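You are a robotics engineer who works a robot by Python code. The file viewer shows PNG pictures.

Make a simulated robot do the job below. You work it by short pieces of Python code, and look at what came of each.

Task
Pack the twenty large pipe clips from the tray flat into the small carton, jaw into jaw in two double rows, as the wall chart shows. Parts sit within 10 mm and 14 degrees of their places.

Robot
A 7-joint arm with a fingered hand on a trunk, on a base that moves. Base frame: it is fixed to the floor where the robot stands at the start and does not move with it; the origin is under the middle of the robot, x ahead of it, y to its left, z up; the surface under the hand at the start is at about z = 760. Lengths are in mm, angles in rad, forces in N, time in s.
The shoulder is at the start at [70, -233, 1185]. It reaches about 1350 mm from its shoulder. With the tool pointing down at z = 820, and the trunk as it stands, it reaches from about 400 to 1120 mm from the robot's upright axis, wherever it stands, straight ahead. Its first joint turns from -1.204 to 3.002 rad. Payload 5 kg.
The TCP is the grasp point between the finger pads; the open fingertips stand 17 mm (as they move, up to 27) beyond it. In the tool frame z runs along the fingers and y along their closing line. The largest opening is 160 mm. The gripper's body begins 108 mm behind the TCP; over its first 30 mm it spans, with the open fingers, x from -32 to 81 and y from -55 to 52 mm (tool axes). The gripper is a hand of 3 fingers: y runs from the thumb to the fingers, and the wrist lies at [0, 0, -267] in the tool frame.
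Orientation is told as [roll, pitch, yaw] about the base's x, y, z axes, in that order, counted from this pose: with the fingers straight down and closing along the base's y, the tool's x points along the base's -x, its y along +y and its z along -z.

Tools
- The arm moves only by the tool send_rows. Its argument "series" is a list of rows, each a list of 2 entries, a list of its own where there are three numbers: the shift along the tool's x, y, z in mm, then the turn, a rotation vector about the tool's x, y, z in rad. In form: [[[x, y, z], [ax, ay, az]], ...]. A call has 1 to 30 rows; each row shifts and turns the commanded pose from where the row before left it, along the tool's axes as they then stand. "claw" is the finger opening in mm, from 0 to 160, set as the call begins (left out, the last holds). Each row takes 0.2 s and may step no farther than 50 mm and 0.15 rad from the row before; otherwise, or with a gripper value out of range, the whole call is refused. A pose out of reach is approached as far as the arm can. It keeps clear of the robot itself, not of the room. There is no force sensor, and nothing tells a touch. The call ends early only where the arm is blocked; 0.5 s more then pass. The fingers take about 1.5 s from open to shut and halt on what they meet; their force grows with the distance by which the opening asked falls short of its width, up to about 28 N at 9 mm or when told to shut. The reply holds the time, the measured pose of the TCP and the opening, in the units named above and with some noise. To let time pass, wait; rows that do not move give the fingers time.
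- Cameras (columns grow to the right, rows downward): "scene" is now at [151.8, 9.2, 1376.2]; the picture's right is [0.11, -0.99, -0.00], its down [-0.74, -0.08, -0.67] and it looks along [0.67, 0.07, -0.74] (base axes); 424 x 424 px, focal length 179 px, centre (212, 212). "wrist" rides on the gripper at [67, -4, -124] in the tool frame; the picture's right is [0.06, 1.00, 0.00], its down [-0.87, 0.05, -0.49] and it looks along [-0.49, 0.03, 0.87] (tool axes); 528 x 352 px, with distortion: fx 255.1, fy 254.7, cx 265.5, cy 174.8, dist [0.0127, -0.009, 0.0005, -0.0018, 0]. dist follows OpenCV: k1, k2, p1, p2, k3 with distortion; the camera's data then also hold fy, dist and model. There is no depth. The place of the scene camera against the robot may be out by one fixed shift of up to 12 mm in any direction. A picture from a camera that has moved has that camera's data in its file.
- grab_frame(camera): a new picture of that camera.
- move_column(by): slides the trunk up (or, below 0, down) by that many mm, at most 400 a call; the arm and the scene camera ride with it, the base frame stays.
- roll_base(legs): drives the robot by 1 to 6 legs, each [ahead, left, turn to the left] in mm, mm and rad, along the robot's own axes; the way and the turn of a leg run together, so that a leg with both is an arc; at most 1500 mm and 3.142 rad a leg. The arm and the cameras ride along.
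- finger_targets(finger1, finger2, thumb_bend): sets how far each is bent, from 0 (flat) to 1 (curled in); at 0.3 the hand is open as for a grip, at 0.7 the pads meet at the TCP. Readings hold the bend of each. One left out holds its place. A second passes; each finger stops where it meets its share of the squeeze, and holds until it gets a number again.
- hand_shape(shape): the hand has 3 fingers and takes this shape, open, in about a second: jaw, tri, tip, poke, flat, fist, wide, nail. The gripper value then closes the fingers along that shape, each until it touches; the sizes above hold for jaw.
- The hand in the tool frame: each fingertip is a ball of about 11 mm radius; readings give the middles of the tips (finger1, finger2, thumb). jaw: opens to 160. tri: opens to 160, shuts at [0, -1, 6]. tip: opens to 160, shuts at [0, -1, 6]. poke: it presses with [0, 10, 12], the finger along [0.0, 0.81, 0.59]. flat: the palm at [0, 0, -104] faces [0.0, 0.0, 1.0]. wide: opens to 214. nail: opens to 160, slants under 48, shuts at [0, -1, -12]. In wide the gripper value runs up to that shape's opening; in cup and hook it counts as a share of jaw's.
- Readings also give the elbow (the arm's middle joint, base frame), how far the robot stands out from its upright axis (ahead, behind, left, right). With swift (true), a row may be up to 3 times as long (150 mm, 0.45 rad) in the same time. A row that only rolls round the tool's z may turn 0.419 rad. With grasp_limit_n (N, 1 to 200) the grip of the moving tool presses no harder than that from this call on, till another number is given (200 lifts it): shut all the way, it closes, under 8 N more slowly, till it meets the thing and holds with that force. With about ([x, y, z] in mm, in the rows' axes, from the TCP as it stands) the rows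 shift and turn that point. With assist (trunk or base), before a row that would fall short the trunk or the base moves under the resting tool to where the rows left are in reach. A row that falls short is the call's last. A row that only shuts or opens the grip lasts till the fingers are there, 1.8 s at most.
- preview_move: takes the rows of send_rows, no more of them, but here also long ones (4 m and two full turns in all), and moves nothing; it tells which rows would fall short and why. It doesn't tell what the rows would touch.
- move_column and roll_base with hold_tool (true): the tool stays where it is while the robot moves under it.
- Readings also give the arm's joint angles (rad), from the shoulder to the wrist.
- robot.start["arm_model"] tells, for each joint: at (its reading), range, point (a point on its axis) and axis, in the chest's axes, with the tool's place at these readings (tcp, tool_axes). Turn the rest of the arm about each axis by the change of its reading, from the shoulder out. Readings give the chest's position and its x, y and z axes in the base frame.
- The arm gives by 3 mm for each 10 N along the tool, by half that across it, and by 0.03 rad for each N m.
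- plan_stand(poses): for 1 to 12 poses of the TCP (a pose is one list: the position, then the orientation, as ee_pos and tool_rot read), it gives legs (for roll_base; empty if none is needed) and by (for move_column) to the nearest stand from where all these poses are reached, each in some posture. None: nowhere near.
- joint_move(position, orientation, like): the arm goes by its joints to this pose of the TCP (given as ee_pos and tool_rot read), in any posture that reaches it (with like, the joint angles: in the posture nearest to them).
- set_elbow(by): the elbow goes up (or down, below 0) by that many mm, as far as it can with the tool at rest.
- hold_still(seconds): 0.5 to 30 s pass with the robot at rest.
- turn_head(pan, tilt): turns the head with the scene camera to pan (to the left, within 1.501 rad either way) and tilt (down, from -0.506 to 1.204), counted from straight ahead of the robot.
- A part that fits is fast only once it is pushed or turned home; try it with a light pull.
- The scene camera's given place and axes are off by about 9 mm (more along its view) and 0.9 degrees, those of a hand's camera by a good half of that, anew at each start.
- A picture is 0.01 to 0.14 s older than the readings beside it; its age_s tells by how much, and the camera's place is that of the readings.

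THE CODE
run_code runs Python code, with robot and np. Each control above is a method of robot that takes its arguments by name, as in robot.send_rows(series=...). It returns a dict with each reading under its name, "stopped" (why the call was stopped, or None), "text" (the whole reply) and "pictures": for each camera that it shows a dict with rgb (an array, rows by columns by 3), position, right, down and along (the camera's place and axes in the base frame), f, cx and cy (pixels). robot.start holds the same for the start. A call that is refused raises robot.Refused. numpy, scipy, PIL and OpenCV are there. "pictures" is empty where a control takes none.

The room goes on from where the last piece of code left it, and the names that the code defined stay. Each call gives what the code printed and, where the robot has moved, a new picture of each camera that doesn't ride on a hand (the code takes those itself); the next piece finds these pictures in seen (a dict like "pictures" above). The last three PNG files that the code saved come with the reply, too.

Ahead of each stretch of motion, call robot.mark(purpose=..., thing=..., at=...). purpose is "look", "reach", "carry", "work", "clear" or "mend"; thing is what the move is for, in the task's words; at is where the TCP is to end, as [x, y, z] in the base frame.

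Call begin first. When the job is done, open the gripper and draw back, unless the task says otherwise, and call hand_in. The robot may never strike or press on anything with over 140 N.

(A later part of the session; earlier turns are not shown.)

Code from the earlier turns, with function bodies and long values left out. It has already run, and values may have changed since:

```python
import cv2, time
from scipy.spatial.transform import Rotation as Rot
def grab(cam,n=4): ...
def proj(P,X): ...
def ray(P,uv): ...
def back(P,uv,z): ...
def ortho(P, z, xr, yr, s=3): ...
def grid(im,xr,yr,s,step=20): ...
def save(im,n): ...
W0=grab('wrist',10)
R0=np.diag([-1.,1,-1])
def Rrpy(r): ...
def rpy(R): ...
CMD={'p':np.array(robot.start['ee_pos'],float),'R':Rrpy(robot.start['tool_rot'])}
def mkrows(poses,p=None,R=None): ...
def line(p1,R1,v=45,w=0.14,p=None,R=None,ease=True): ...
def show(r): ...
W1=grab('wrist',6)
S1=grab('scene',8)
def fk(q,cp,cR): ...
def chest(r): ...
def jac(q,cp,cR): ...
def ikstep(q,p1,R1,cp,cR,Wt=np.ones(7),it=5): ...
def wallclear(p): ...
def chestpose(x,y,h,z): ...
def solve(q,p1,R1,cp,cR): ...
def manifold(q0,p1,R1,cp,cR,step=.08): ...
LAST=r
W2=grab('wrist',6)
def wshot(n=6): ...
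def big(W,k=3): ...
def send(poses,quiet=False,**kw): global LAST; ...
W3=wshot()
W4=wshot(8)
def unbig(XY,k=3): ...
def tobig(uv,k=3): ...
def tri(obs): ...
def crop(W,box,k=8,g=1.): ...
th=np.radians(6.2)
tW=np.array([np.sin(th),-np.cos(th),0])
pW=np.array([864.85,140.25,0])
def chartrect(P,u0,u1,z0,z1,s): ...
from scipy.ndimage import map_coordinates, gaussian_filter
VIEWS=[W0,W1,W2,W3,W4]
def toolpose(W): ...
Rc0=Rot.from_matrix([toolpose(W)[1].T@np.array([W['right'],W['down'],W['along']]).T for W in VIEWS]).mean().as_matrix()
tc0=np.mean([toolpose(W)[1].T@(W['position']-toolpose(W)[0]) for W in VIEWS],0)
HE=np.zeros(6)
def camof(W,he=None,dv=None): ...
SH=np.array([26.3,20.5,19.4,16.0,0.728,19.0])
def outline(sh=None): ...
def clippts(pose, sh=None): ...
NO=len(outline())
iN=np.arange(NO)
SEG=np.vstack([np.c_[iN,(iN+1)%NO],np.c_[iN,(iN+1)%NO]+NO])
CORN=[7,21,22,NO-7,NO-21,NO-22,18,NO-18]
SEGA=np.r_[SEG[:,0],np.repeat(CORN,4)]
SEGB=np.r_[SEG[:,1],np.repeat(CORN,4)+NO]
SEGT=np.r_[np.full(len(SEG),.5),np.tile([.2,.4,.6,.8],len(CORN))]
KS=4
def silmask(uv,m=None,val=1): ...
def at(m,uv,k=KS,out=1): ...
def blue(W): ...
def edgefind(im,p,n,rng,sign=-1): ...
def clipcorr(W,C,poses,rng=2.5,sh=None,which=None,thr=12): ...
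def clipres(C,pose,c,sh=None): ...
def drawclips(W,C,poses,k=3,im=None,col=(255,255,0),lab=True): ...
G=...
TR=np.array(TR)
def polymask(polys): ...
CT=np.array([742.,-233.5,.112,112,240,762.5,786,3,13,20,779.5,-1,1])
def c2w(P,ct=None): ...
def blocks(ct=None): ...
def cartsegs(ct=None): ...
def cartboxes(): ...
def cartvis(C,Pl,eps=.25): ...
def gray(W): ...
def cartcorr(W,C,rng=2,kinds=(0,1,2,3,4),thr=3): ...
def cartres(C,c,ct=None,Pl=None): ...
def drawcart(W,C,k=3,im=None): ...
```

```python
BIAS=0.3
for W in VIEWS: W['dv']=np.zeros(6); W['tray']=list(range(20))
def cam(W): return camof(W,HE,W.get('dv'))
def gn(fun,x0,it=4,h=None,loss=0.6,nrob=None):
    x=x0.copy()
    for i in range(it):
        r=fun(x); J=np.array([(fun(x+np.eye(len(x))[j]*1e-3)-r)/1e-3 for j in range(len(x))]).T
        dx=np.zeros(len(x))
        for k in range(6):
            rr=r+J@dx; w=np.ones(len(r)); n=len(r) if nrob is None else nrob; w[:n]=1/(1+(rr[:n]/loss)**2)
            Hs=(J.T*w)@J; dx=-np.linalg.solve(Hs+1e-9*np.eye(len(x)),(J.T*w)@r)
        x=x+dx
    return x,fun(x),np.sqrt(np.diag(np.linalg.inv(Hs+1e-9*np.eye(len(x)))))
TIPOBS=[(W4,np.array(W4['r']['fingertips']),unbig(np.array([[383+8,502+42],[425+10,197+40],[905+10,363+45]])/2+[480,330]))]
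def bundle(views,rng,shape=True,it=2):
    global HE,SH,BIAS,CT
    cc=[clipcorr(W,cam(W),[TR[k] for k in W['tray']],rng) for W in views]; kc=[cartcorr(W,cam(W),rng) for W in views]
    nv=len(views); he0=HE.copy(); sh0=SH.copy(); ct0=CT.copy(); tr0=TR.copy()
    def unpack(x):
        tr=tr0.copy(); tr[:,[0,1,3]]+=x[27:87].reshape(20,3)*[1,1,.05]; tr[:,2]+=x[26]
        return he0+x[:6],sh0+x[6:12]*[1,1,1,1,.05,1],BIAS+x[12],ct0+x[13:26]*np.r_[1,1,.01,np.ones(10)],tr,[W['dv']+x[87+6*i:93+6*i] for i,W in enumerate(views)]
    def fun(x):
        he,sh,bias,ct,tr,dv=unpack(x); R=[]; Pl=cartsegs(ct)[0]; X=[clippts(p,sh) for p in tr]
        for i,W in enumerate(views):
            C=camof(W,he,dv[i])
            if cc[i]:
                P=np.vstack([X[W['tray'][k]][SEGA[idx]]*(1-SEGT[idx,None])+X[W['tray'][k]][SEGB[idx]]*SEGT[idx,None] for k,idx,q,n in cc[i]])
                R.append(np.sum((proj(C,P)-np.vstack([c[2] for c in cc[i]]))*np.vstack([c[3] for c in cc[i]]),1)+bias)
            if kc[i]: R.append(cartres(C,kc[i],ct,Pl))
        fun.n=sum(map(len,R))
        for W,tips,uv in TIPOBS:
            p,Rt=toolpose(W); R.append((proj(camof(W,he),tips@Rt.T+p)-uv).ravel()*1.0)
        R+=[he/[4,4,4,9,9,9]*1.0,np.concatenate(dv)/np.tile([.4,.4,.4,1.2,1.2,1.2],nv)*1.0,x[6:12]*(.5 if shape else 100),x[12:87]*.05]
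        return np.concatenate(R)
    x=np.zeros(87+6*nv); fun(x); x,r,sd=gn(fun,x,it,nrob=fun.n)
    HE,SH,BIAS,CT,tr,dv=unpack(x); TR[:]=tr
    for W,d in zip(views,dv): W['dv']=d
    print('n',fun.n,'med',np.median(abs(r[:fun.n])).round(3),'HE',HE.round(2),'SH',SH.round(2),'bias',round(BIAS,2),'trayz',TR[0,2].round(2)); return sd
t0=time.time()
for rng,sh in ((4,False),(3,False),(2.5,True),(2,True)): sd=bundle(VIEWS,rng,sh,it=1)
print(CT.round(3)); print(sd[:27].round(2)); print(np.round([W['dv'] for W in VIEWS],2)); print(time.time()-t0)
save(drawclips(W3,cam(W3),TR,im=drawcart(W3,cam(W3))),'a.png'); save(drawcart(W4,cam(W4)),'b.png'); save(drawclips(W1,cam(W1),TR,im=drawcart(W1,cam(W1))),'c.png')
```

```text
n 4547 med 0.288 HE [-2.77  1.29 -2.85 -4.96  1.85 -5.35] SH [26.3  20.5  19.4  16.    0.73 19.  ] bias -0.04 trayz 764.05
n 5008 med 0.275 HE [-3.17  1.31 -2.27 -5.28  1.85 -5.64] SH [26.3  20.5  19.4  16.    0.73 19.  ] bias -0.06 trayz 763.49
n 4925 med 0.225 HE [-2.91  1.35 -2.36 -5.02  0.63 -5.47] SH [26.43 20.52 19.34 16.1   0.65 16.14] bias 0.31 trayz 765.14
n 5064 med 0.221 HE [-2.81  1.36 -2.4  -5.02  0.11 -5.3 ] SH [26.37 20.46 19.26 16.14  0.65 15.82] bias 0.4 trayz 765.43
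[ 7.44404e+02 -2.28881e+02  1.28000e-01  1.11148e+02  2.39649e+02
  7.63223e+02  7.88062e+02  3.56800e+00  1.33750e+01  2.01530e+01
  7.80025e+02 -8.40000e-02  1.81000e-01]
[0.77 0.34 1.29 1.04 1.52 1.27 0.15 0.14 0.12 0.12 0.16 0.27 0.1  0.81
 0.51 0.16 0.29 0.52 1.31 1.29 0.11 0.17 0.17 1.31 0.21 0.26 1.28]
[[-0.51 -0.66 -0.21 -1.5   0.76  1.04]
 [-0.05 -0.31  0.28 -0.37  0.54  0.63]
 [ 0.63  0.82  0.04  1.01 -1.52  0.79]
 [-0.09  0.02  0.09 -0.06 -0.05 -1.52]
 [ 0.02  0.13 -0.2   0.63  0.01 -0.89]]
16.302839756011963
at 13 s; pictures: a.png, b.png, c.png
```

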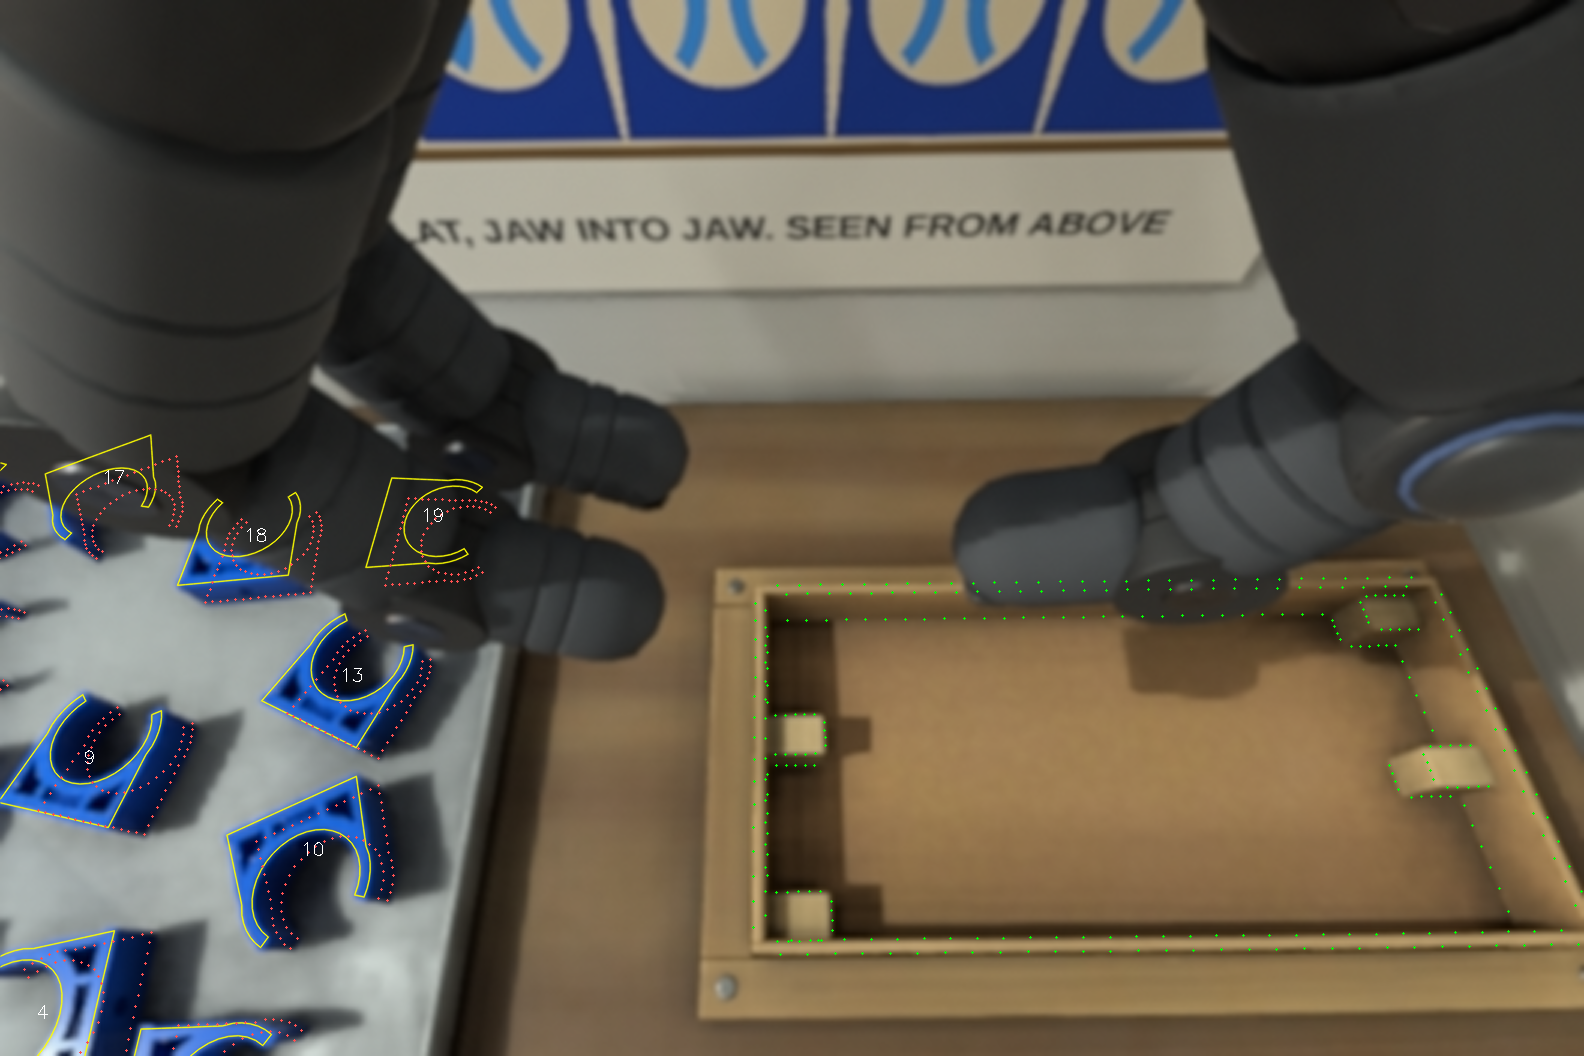

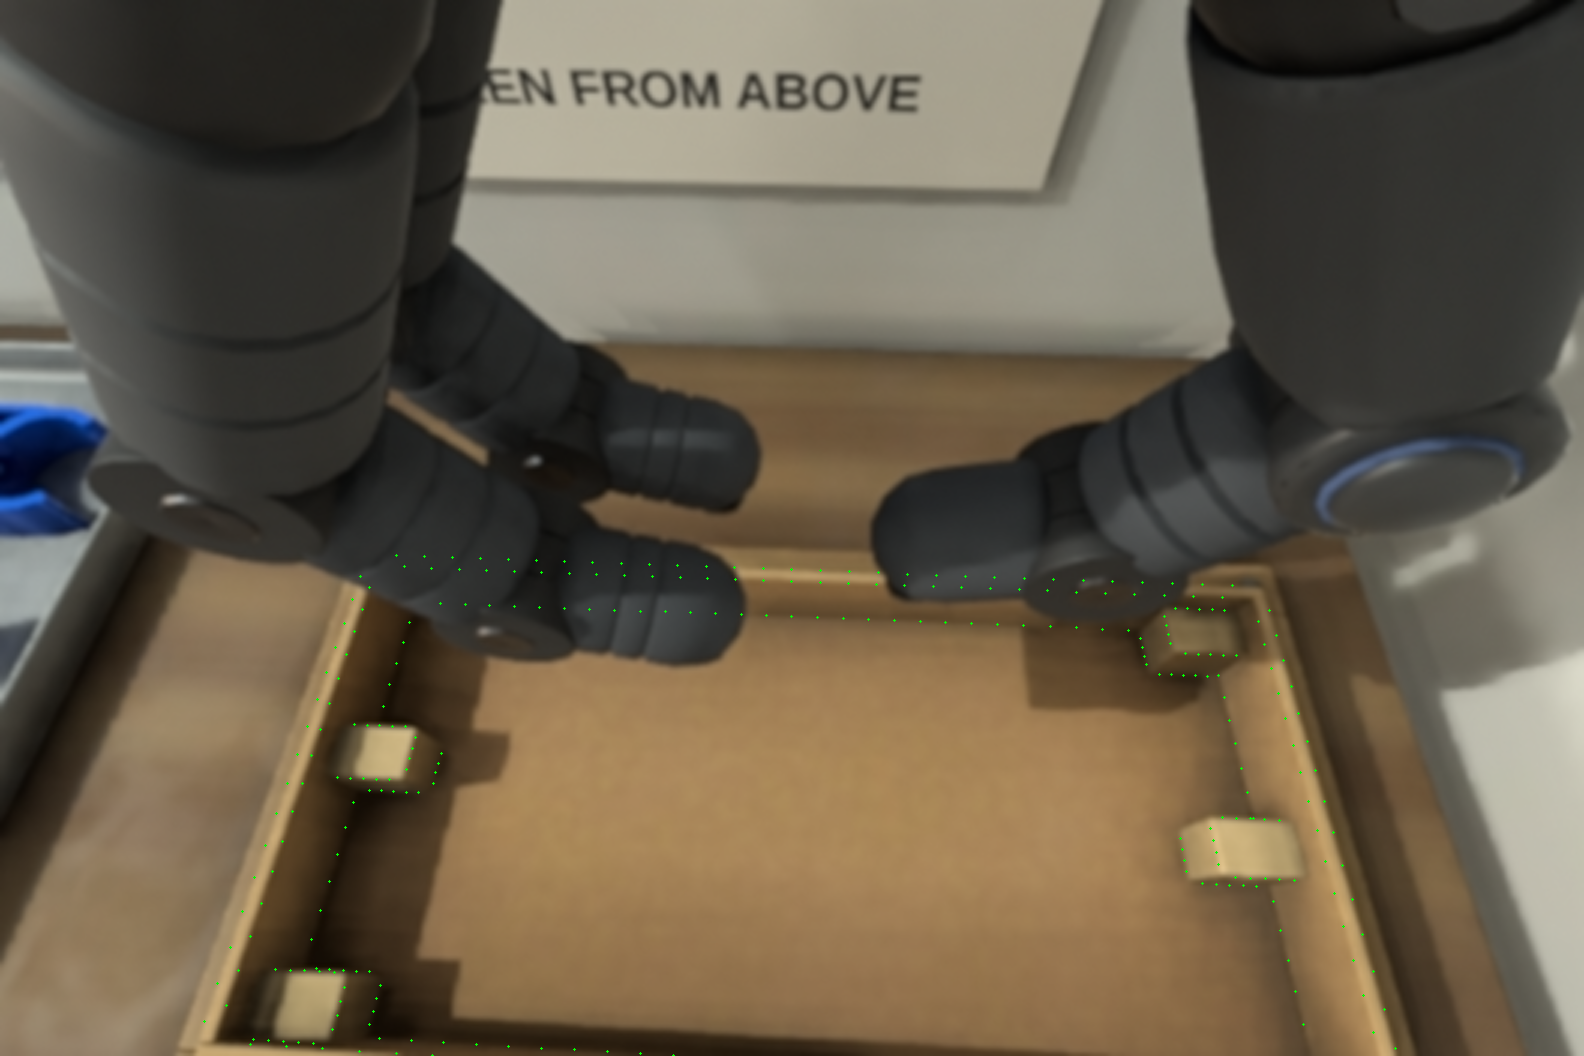

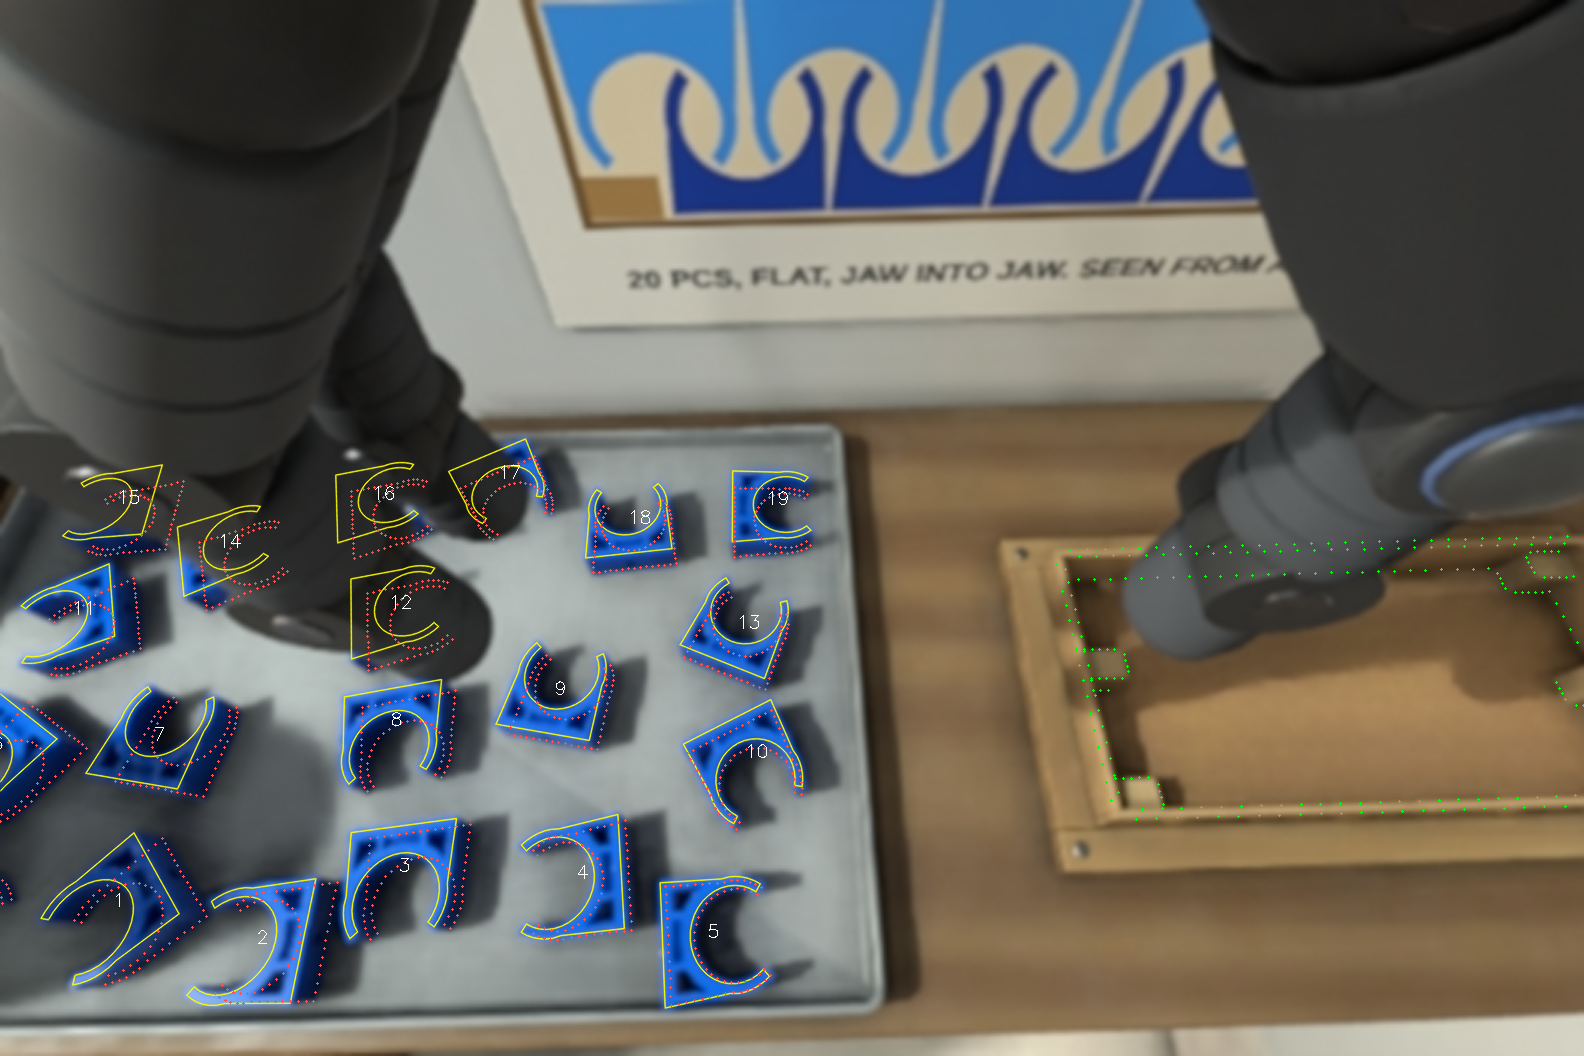

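```python
sd=bundle(VIEWS,2,True,it=1)
print(np.c_[np.arange(20),TR[:,:2].round(1),(np.degrees(TR[:,3])+90).round(0)])
for nm,o in {'tray FR rim':[(W0,(1216,467)),(W1,(836,428)),(W2,(1089,341))],'tray NR rim':[(W0,(1418,972)),(W1,(881,1003)),(W2,(1407,792))],
  'chart BR':[(W3,(1243,281)),(W4,(1042,190))],'chart BL':[(W0,(998,385)),(W1,(558,326)),(W2,(853,293))],'frame FL':[(W3,(717,569)),(W1,(1001,541))]}.items():
    print(nm,*tri([(cam(P),unbig(x)) for P,x in o]))
print('table back edge',back(cam(W4),unbig([(650,343),(1200,357)]),761),back(cam(W0),unbig([(478,486),(1250,446)]),761))
print('table right edge',back(cam(W4),unbig([(1352,560),(1525,1050)]),761))
xr=(520,900);yr=(-80,460); s=2.8
im=grid(ortho(cam(W0),773,xr,yr,s),xr,yr,s,40)
def o2p(X): X=np.asarray(X); return np.stack([(yr[1]-X[...,1])*s,(xr[1]-X[...,0])*s],-1)
for k,p in enumerate(TR):
    X=clippts(p)[:NO]; cv2.polylines(im,[np.round(o2p(X)).astype(np.int32)],True,(255,255,0),1,cv2.LINE_AA)
    Rz=Rot.from_euler('z',p[3]).as_matrix()
    for b in (-15,15):
        c=o2p(p[:3]+Rz@[-26.3-11-4,b,0]); cv2.circle(im,(int(c[0]),int(c[1])),int(11*s),(255,60,60),1,cv2.LINE_AA)
    c=o2p(p[:3]); cv2.putText(im,str(k),(int(c[0])-8,int(c[1])+5),0,.6,(255,255,255),2)
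save(im,'a.png')
save(np.hstack([crop(W1,(780,400,920,520),14),crop(W1,(810,930,950,1050),14)[:,:]]) ,'b.png')
```

```text
n 5093 med 0.222 HE [-2.79  1.35 -2.39 -5.09 -0.03 -5.28] SH [26.35 20.46 19.25 16.15  0.65 15.75] bias 0.41 trayz 765.47
[[  0.  588.2 334.9 -17. ]
 [  1.  594.4 270.  231. ]
 [  2.  594.4 213.2 190. ]
 [  3.  615.4 157.7 -77. ]
 [  4.  626.9 100.  195. ]
 [  5.  616.6  28.5  13. ]
 [  6.  644.  350.6 246. ]
 [  7.  672.9 279.4  87. ]
 [  8.  669.9 180.1 -73. ]
 [  9.  709.1 116.5  86. ]
 [ 10.  672.8  27.  -57. ]
 [ 11.  709.2 354.4 213. ]
 [ 12.  735.  193.8  22. ]
 [ 13.  746.3  40.   73. ]
 [ 14.  759.2 287.5  31. ]
 [ 15.  770.8 366.5 195. ]
 [ 16.  791.4 223.3  23. ]
 [ 17.  797.9 167.5 -55. ]
 [ 18.  796.  104.9 103. ]
 [ 19.  804.9  27.5   7. ]]
tray FR rim [856.05443574   5.86259136 776.95421609] [array([-0.4,  0.1]), array([ 0. , -0.4]), array([0.4, 0.2])]
tray NR rim [599.45768895 -27.85781236 772.71192851] [array([ 0.2, -0.3]), array([-0. , -0.3]), array([0.1, 0.6])]
chart BR [ 917.88779534 -272.65069065  829.7795822 ] [array([ 0.1, -0.2]), array([-0.1,  0.2])]
chart BL [865.64630247 144.36298565 829.41828396] [array([-0.4,  0.2]), array([0.1, 0.2]), array([ 0.3, -0.5])]
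frame FL [802.13443594 -80.60993602 767.36784602] [array([-0. , -0.2]), array([0. , 0.1])]
table back edge [[ 901.30768119 -146.10762566  761.        ]
 [ 927.62539644 -348.92750948  761.        ]] [[824.28412833 446.10541446 761.        ]
 [884.47797366 -27.38516248 761.        ]]
table right edge [[ 848.68806736 -388.16337972  761.        ]
 [ 720.82596362 -404.45818032  761.        ]]
at 13 s; pictures: a.png, b.png
```

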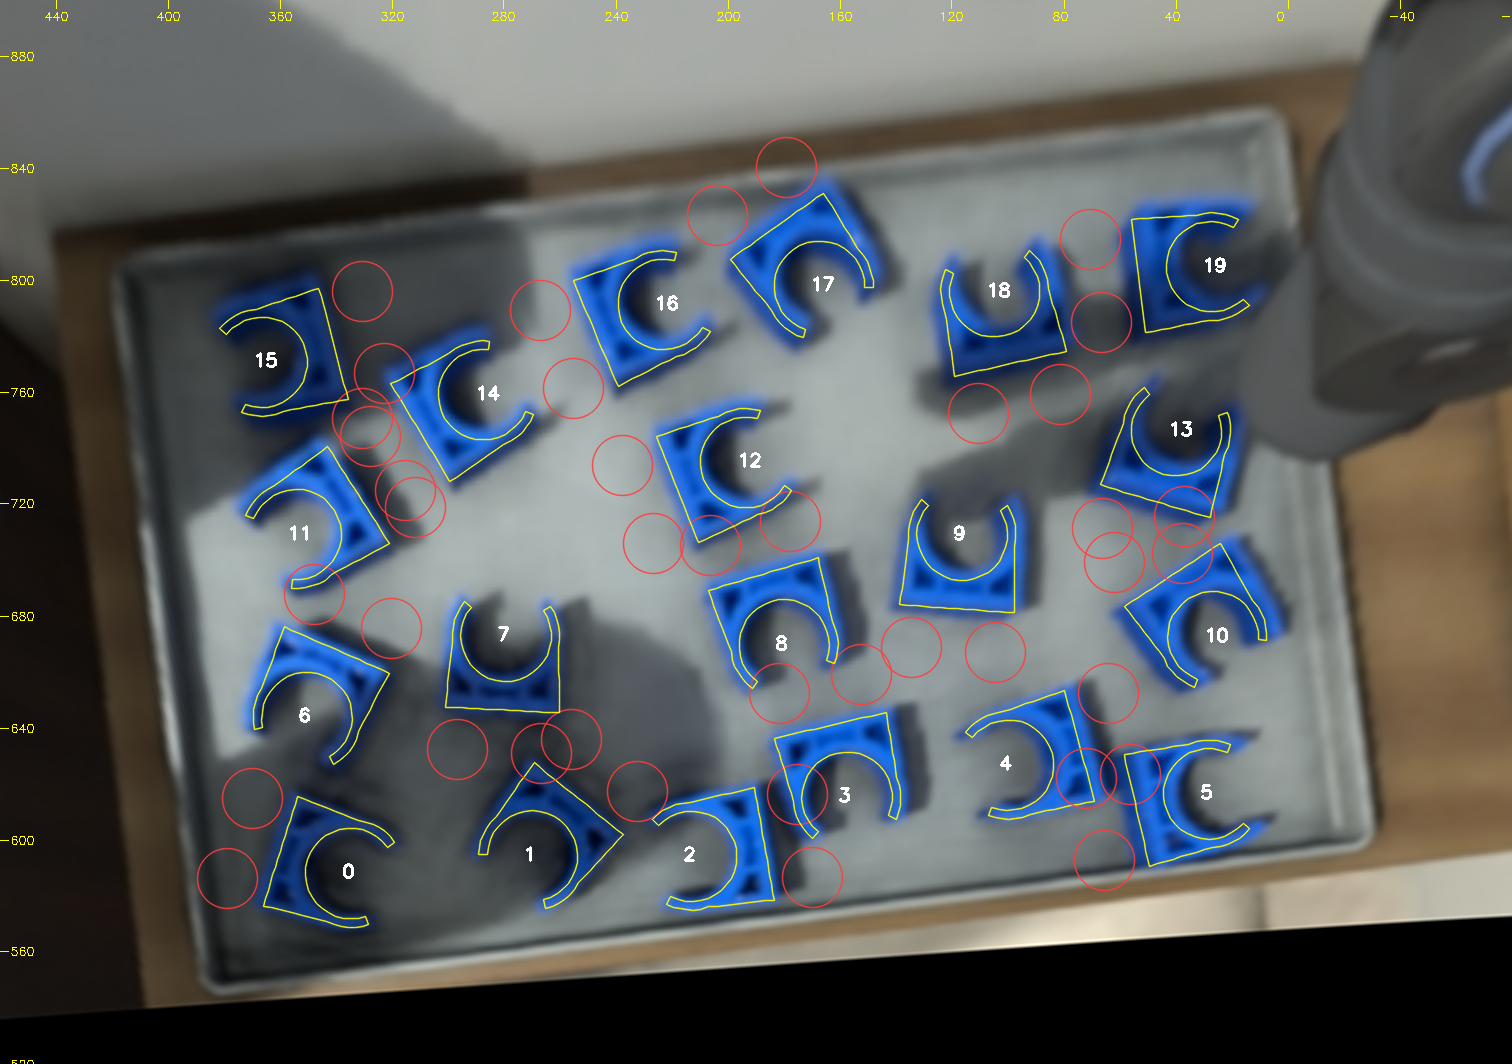

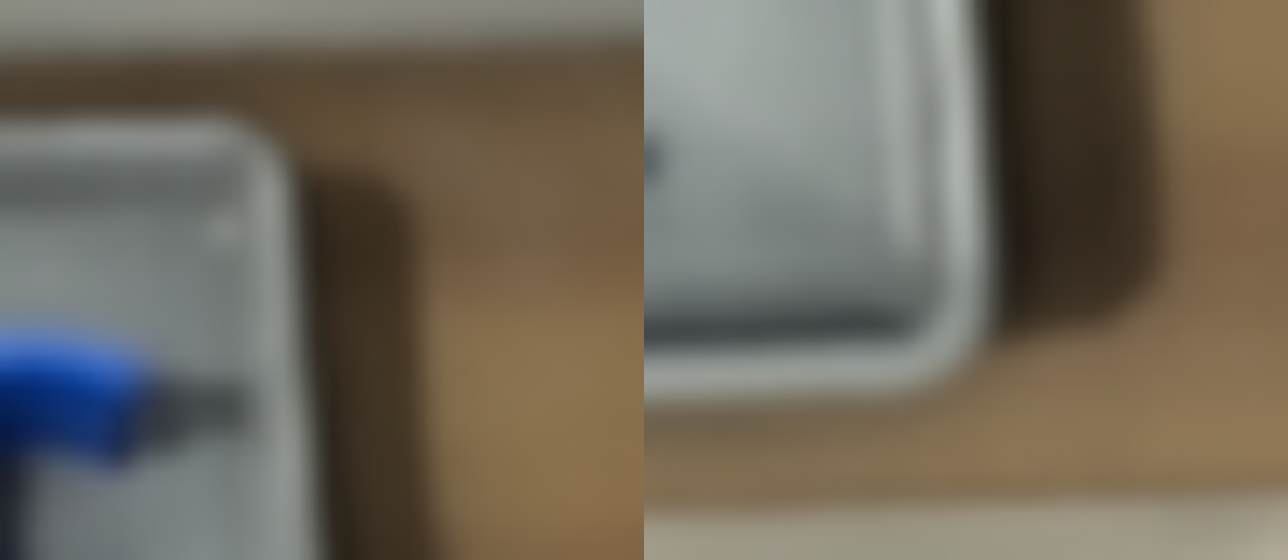

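```python
nW=np.array([np.cos(.125),np.sin(.125),0]); dW=nW@np.array([865.6,144.4,0])
def onplane(P,uv,n,d):
    r=ray(P,uv); return P['position']+r*((d-n@P['position'])/(r@n))[...,None]
pts=np.array([[1148,85],[1030,335],[915,570],[838,735],[901,567],[852,535],[603,541]])/3-1/3
X=onplane(S1,pts,nW,dW+3); print(X.round(1)); print('along wall',(X@np.array([-nW[1],nW[0],0])).round(1))
tl=np.array([-nW[1],nW[0],0]); print('chart BR, BL, table right edge by wrist',np.array([[917.9,-272.7,0],[865.6,144.4,0],[848.7,-388.2,0],[720.8,-404.5,0]])@tl)
print('carton centre',np.r_[CT[:2],0]@tl, np.r_[CT[:2],0]@nW, dW)
save(cv2.resize(S1['rgb'][150:250,260:360]*1.3,None,fx=10,fy=10,interpolation=cv2.INTER_CUBIC),'a.png')
save(crop(W4,(1200,250,1584,800),6,1.3),'b.png')
```

```text
[[ 937.1 -400.9 1351.6]
 [ 937.8 -406.3 1131.6]
 [ 938.1 -408.5  744.3]
 [ 939.7 -421.2  193.9]
 [ 934.6 -380.7  751.8]
 [ 921.  -272.5  823.6]
 [ 868.7  143.7  817.8]]
along wall [-514.6 -520.  -522.2 -535.  -494.2 -385.2   34.3]
chart BR, BL, table right edge by wrist [-385.01124163   35.35489393 -490.98258064 -491.20950422]
carton centre -319.8885054357731 710.0807990338999 876.849332254534
at 13 s; pictures: a.png, b.png
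```

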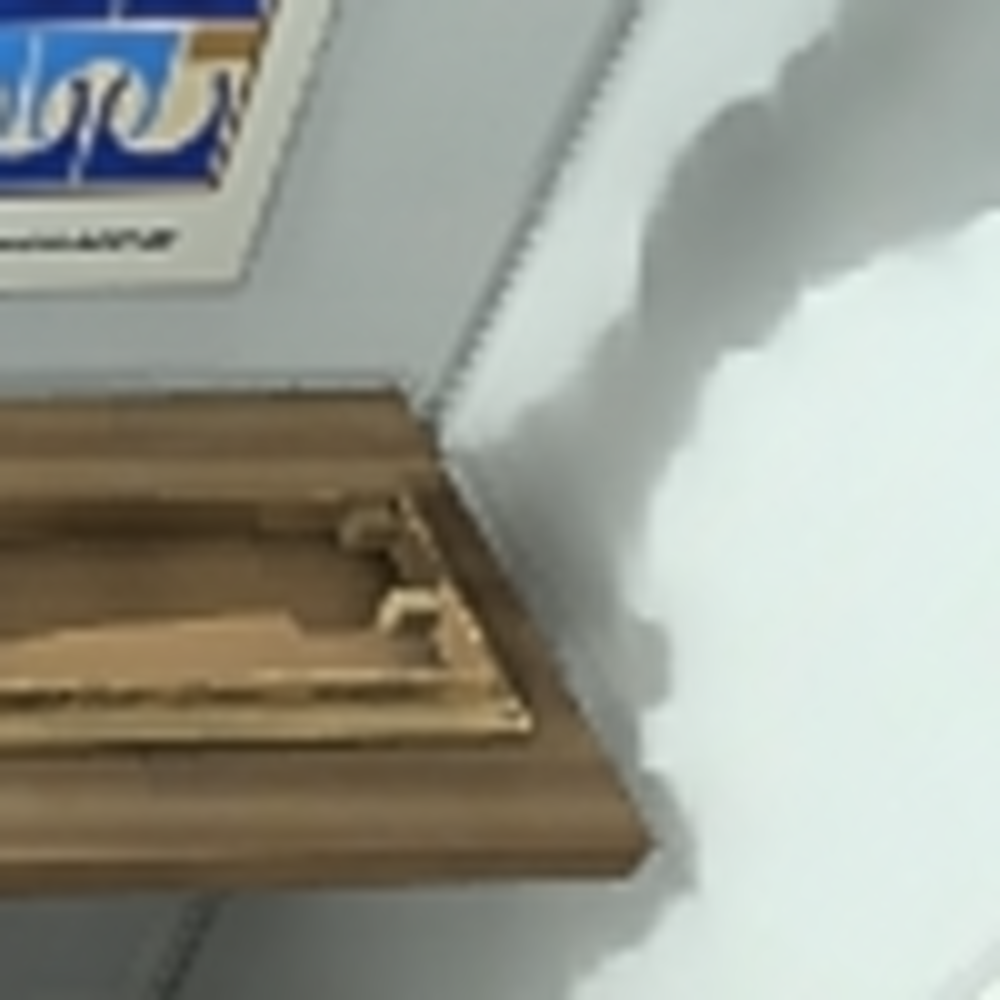

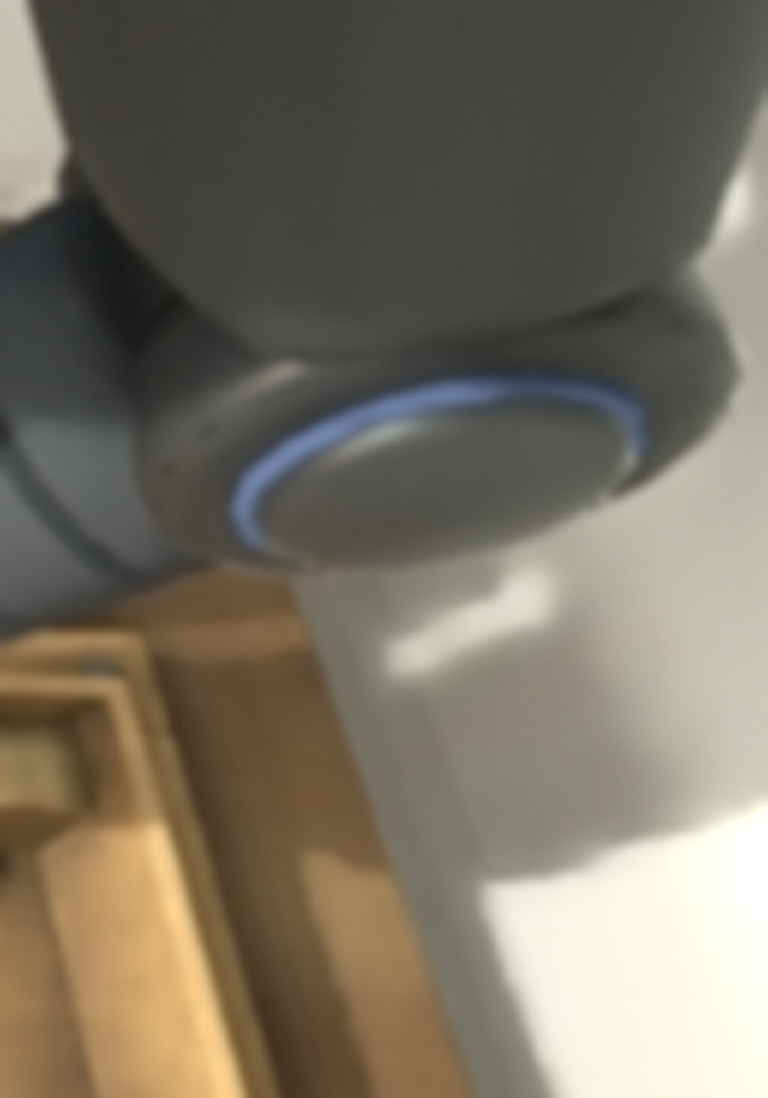

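```python
def wallclear(p): return np.asarray(p)@tl+519
def Ryaw(psi,tilt=(0,0)): return Rot.from_euler('z',psi).as_matrix()@R0@Rot.from_rotvec([tilt[0],tilt[1],0]).as_matrix()
HP=np.array([(x,y,z) for x in(-33,33) for y in(-57,57) for z in(-167,-60)]+[(x,y,z) for (x,z) in((81,-108),(92,-145)) for y in(-20,12)]+[(45*np.cos(a),45*np.sin(a),z) for a in np.arange(0,6.28,.5) for z in(-200,-360)],float)
def roomclear(poses):
    f=s=c=1e9
    for p,R in poses:
        X=HP@R.T+p; f=min(f,(dW-X@nW).min()); s=min(s,wallclear(X).min()); lo=X[X[:,2]<880]
        if len(lo): c=min(c,(360-lo@tl).min())
    return np.round([f,s,c])
CMD['psi']=.11; CMD['tilt']=np.zeros(2)
def smooth(t): t=np.clip(t,0,1); return t*t*(3-2*t)
def arc(p1,psi1,ztop=850,zsafe0=812,zsafe1=822,tilt1=(0,0),bow=0,v=46,rot=(.02,.95)):
    # up, across and down in one curve; the turn is made on the way
    p0=CMD['p']; p1=np.array(p1,float); psi0=CMD['psi']; t0=CMD['tilt']; tilt1=np.array(tilt1,float)
    s=np.linspace(0,1,400); h=smooth(s); za=max(p0[2],zsafe0); zb=max(p1[2],zsafe1)
    z=za+(zb-za)*h+max(0,ztop-(za+zb)/2)*np.sin(np.pi*s)
    xy=p0[:2]+(p1-p0)[:2]*h[:,None]-bow*nW[:2]*np.sin(np.pi*h)[:,None]
    k=np.clip((s-rot[0])/(rot[1]-rot[0]),0,1); k=.5*k+.5*smooth(k)
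    P=np.c_[xy,z,psi0+(psi1-psi0)*k,t0+(tilt1-t0)*k[:,None]]
    a=np.tile(P[0],(40,1)); a[:,2]=np.linspace(p0[2],za,40); b=np.tile(P[-1],(40,1)); b[:,2]=np.linspace(zb,p1[2],40); P=np.vstack([a,P,b])
    d=np.diff(P,axis=0); dist=np.linalg.norm(d[:,:3],axis=1); mid=P[1:,:3]
    near=np.minimum(np.linalg.norm(mid-p0,axis=1)+25,np.linalg.norm(mid-p1,axis=1)+12); vloc=np.minimum(v,near*.75)
    c=np.r_[0,np.cumsum(np.maximum(dist/vloc,np.linalg.norm(d[:,3:],axis=1)/.146)+1e-9)]; n=int(np.ceil(c[-1]))
    Q=np.array([np.interp(np.arange(1,n+1)/n*c[-1],c,P[:,j]) for j in range(6)]).T
    return [(q[:3].copy(),Ryaw(q[3],q[4:]),q[3],q[4:].copy()) for q in Q]
def go(path,quiet=False,**kw):
    pr=[(a[0],a[1]) for a in path]
    for i in range(0,len(pr),30):
        r=send(pr[i:i+30],quiet=quiet,**kw); j=min(i+30,len(pr))-1; CMD['psi'],CMD['tilt']=path[j][2],path[j][3]
    return r
def step(p1,psi1=None,v=12,tilt1=None,n=None):
    psi1=CMD['psi'] if psi1 is None else psi1; tilt1=CMD['tilt'] if tilt1 is None else np.array(tilt1,float); p1=np.array(p1,float)
    n=n or max(1,int(np.ceil(max(np.linalg.norm(p1-CMD['p'])/v,abs(psi1-CMD['psi'])/.1))))
    out=[]
    for k in range(1,n+1):
        t=k/n; t=1-(1-t)**1.4; ps=CMD['psi']+(psi1-CMD['psi'])*t; ti=CMD['tilt']+(tilt1-CMD['tilt'])*t
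        out.append((CMD['p']+(p1-CMD['p'])*t,Ryaw(ps,ti),ps,ti))
    return out
def check(path):
    pr=[(a[0],a[1]) for a in path]; t=robot.preview_move(series=mkrows(pr[:30]))['text'].split('\n')[0]
    c=roomclear(pr); print('rows',len(pr),t,'clear front/side/cab',c); return t.startswith('every') and c.min()>4
KANG=np.radians(32.4)
def grasp_of(pose,kind,near):
    # kind 0: back; +1/-1: a corner (hand turned by that sign)
    psi=pose[3]+np.pi/2+kind*KANG; psi+=2*np.pi*np.round((near-psi)/(2*np.pi)); u=np.array([-np.sin(psi),np.cos(psi)])
    return pose[:2]+u*(21.7 if kind==0 else 20.1),psi
ZG=785.3
xy,psi=grasp_of(TR[9],0,1.5)
path=arc(np.r_[xy,ZG+26],psi,ztop=865,zsafe1=815)
if check(path):
    robot.mark(purpose='reach',thing='pipe clip in the tray',at=[float(xy[0]),float(xy[1]),ZG])
    r=robot.hand_shape(shape='jaw')
    go(path,claw=18.5)
    W5=wshot(); W5['dv']=np.zeros(6); save(drawclips(W5,cam(W5),TR),'a.png')
```

```text
rows 11 every row is in reach clear front/side/cab [ 94. 159. 285.]
{'stopped': None, 'time': 16.9, 'ee_pos': [685.9, 118.7, 813.6], 'tool_rot': [0.0, -0.003, 1.502], 'finger_gap': 18.1, 'bend': [0.7, 0.7, 0.66], 'fingertips': [[14.5, 12.4, 2.6], [-15.2, 11.9, 2.8], [-0.6, -14.2, 0.5]], 'joint angles': [1.99, 0.377, -2.201, 1.857, -1.019, 0.243, -0.377]}
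   err [-1.5  0.6  2.3] [ 0.003 -0.     0.001] elbow clear 223 chest z 1182.5
at 17 s; pictures: scene, a.png
```

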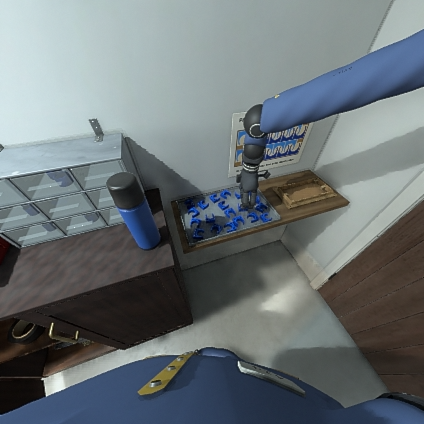

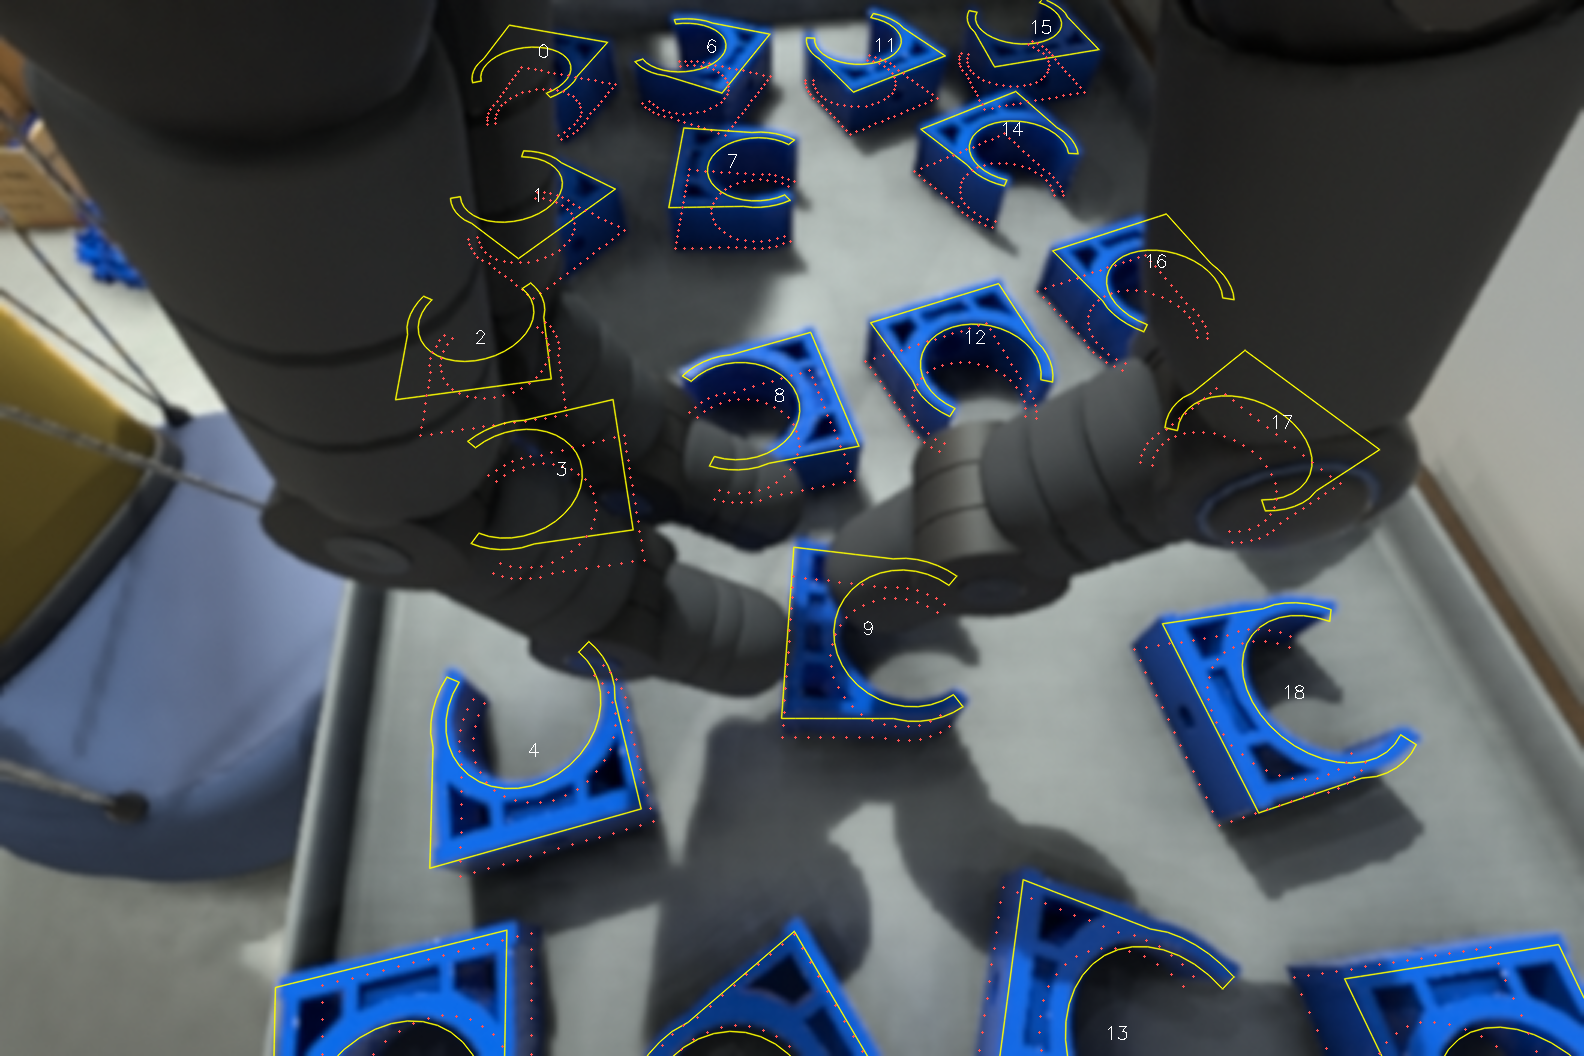

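```python
print(LAST['text'])
r=robot.hold_still(seconds=0.5); print(r['text']); LAST=r
W5=wshot(); W5['dv']=np.zeros(6)
def drawtips(W,im,k=3):
    C=cam(W); p,R=toolpose(W)
    if 'dv' in W: p=p+W['dv'][:3]; R=Rot.from_rotvec(W['dv'][3:]/1000).as_matrix()@R
    for f in W['r']['fingertips']:
        c=p+R@f; d=c-C['position']; d/=np.linalg.norm(d); a=np.cross(d,[1,0,0]); a/=np.linalg.norm(a); b=np.cross(d,a)
        for t in np.linspace(0,6.28,40):
            q=tobig(proj(C,c+11*(a*np.cos(t)+b*np.sin(t))),k); cv2.circle(im,(int(q[0]),int(q[1])),1,(255,0,255),-1)
    return im
im=drawtips(W5,big(W5)*1.8); save(cv2.resize(im[280:780,400:1250],None,fx=1.8,fy=1.8),'a.png')
S5=grab('scene',8); save(cv2.resize(S5['rgb'][110:230,200:310]*1.3,None,fx=8,fy=8,interpolation=cv2.INTER_CUBIC),'b.png')
```

```text
time: 16.9
ee_pos: [685.9, 118.7, 813.6]
tool_rot: [0.0, -0.003, 1.502]
finger_gap: 18.1
shape: jaw
bend: [0.7, 0.7, 0.66]
fingertips: [[14.5, 12.4, 2.6], [-15.2, 11.9, 2.8], [-0.6, -14.2, 0.5]]
joint angles: [1.99, 0.377, -2.201, 1.857, -1.019, 0.243, -0.377]
elbow: [423.3, -153.5, 1381.6]
joints allow a turn about the tool's z of: [3.491, -2.618]
trunk travel left (down, up): [-575.0, 365.0]
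robot x, y, heading: [4.0, 406.3, -0.303]
stands out: [813.0, 280.0, 280.0, 508.0]
chest position: [9.3, 402.1, 1182.5]
chest axes: [[0.955, -0.2966, -0.0048], [0.2966, 0.955, 0.0028], [0.0038, -0.0041, 1.0]]
head pan, tilt: [0.108, 0.827]
time: 17.4
ee_pos: [685.7, 118.9, 813.9]
tool_rot: [0.0, -0.003, 1.5]
finger_gap: 18.6
shape: jaw
bend: [0.66, 0.66, 0.65]
fingertips: [[14.8, 19.0, 6.5], [-14.6, 18.9, 6.1], [0.3, -22.1, 5.0]]
joint angles: [1.99, 0.379, -2.201, 1.857, -1.019, 0.243, -0.377]
elbow: [424.3, -156.2, 1382.5]
trunk travel left (down, up): [-575.0, 365.0]
robot x, y, heading: [4.0, 406.3, -0.303]
stands out: [814.0, 280.0, 280.0, 508.0]
chest position: [9.3, 402.1, 1182.5]
chest axes: [[0.955, -0.2966, -0.0049], [0.2966, 0.955, 0.0028], [0.0038, -0.0041, 1.0]]
head pan, tilt: [0.108, 0.827]
at 17 s; pictures: scene, a.png, b.png
```

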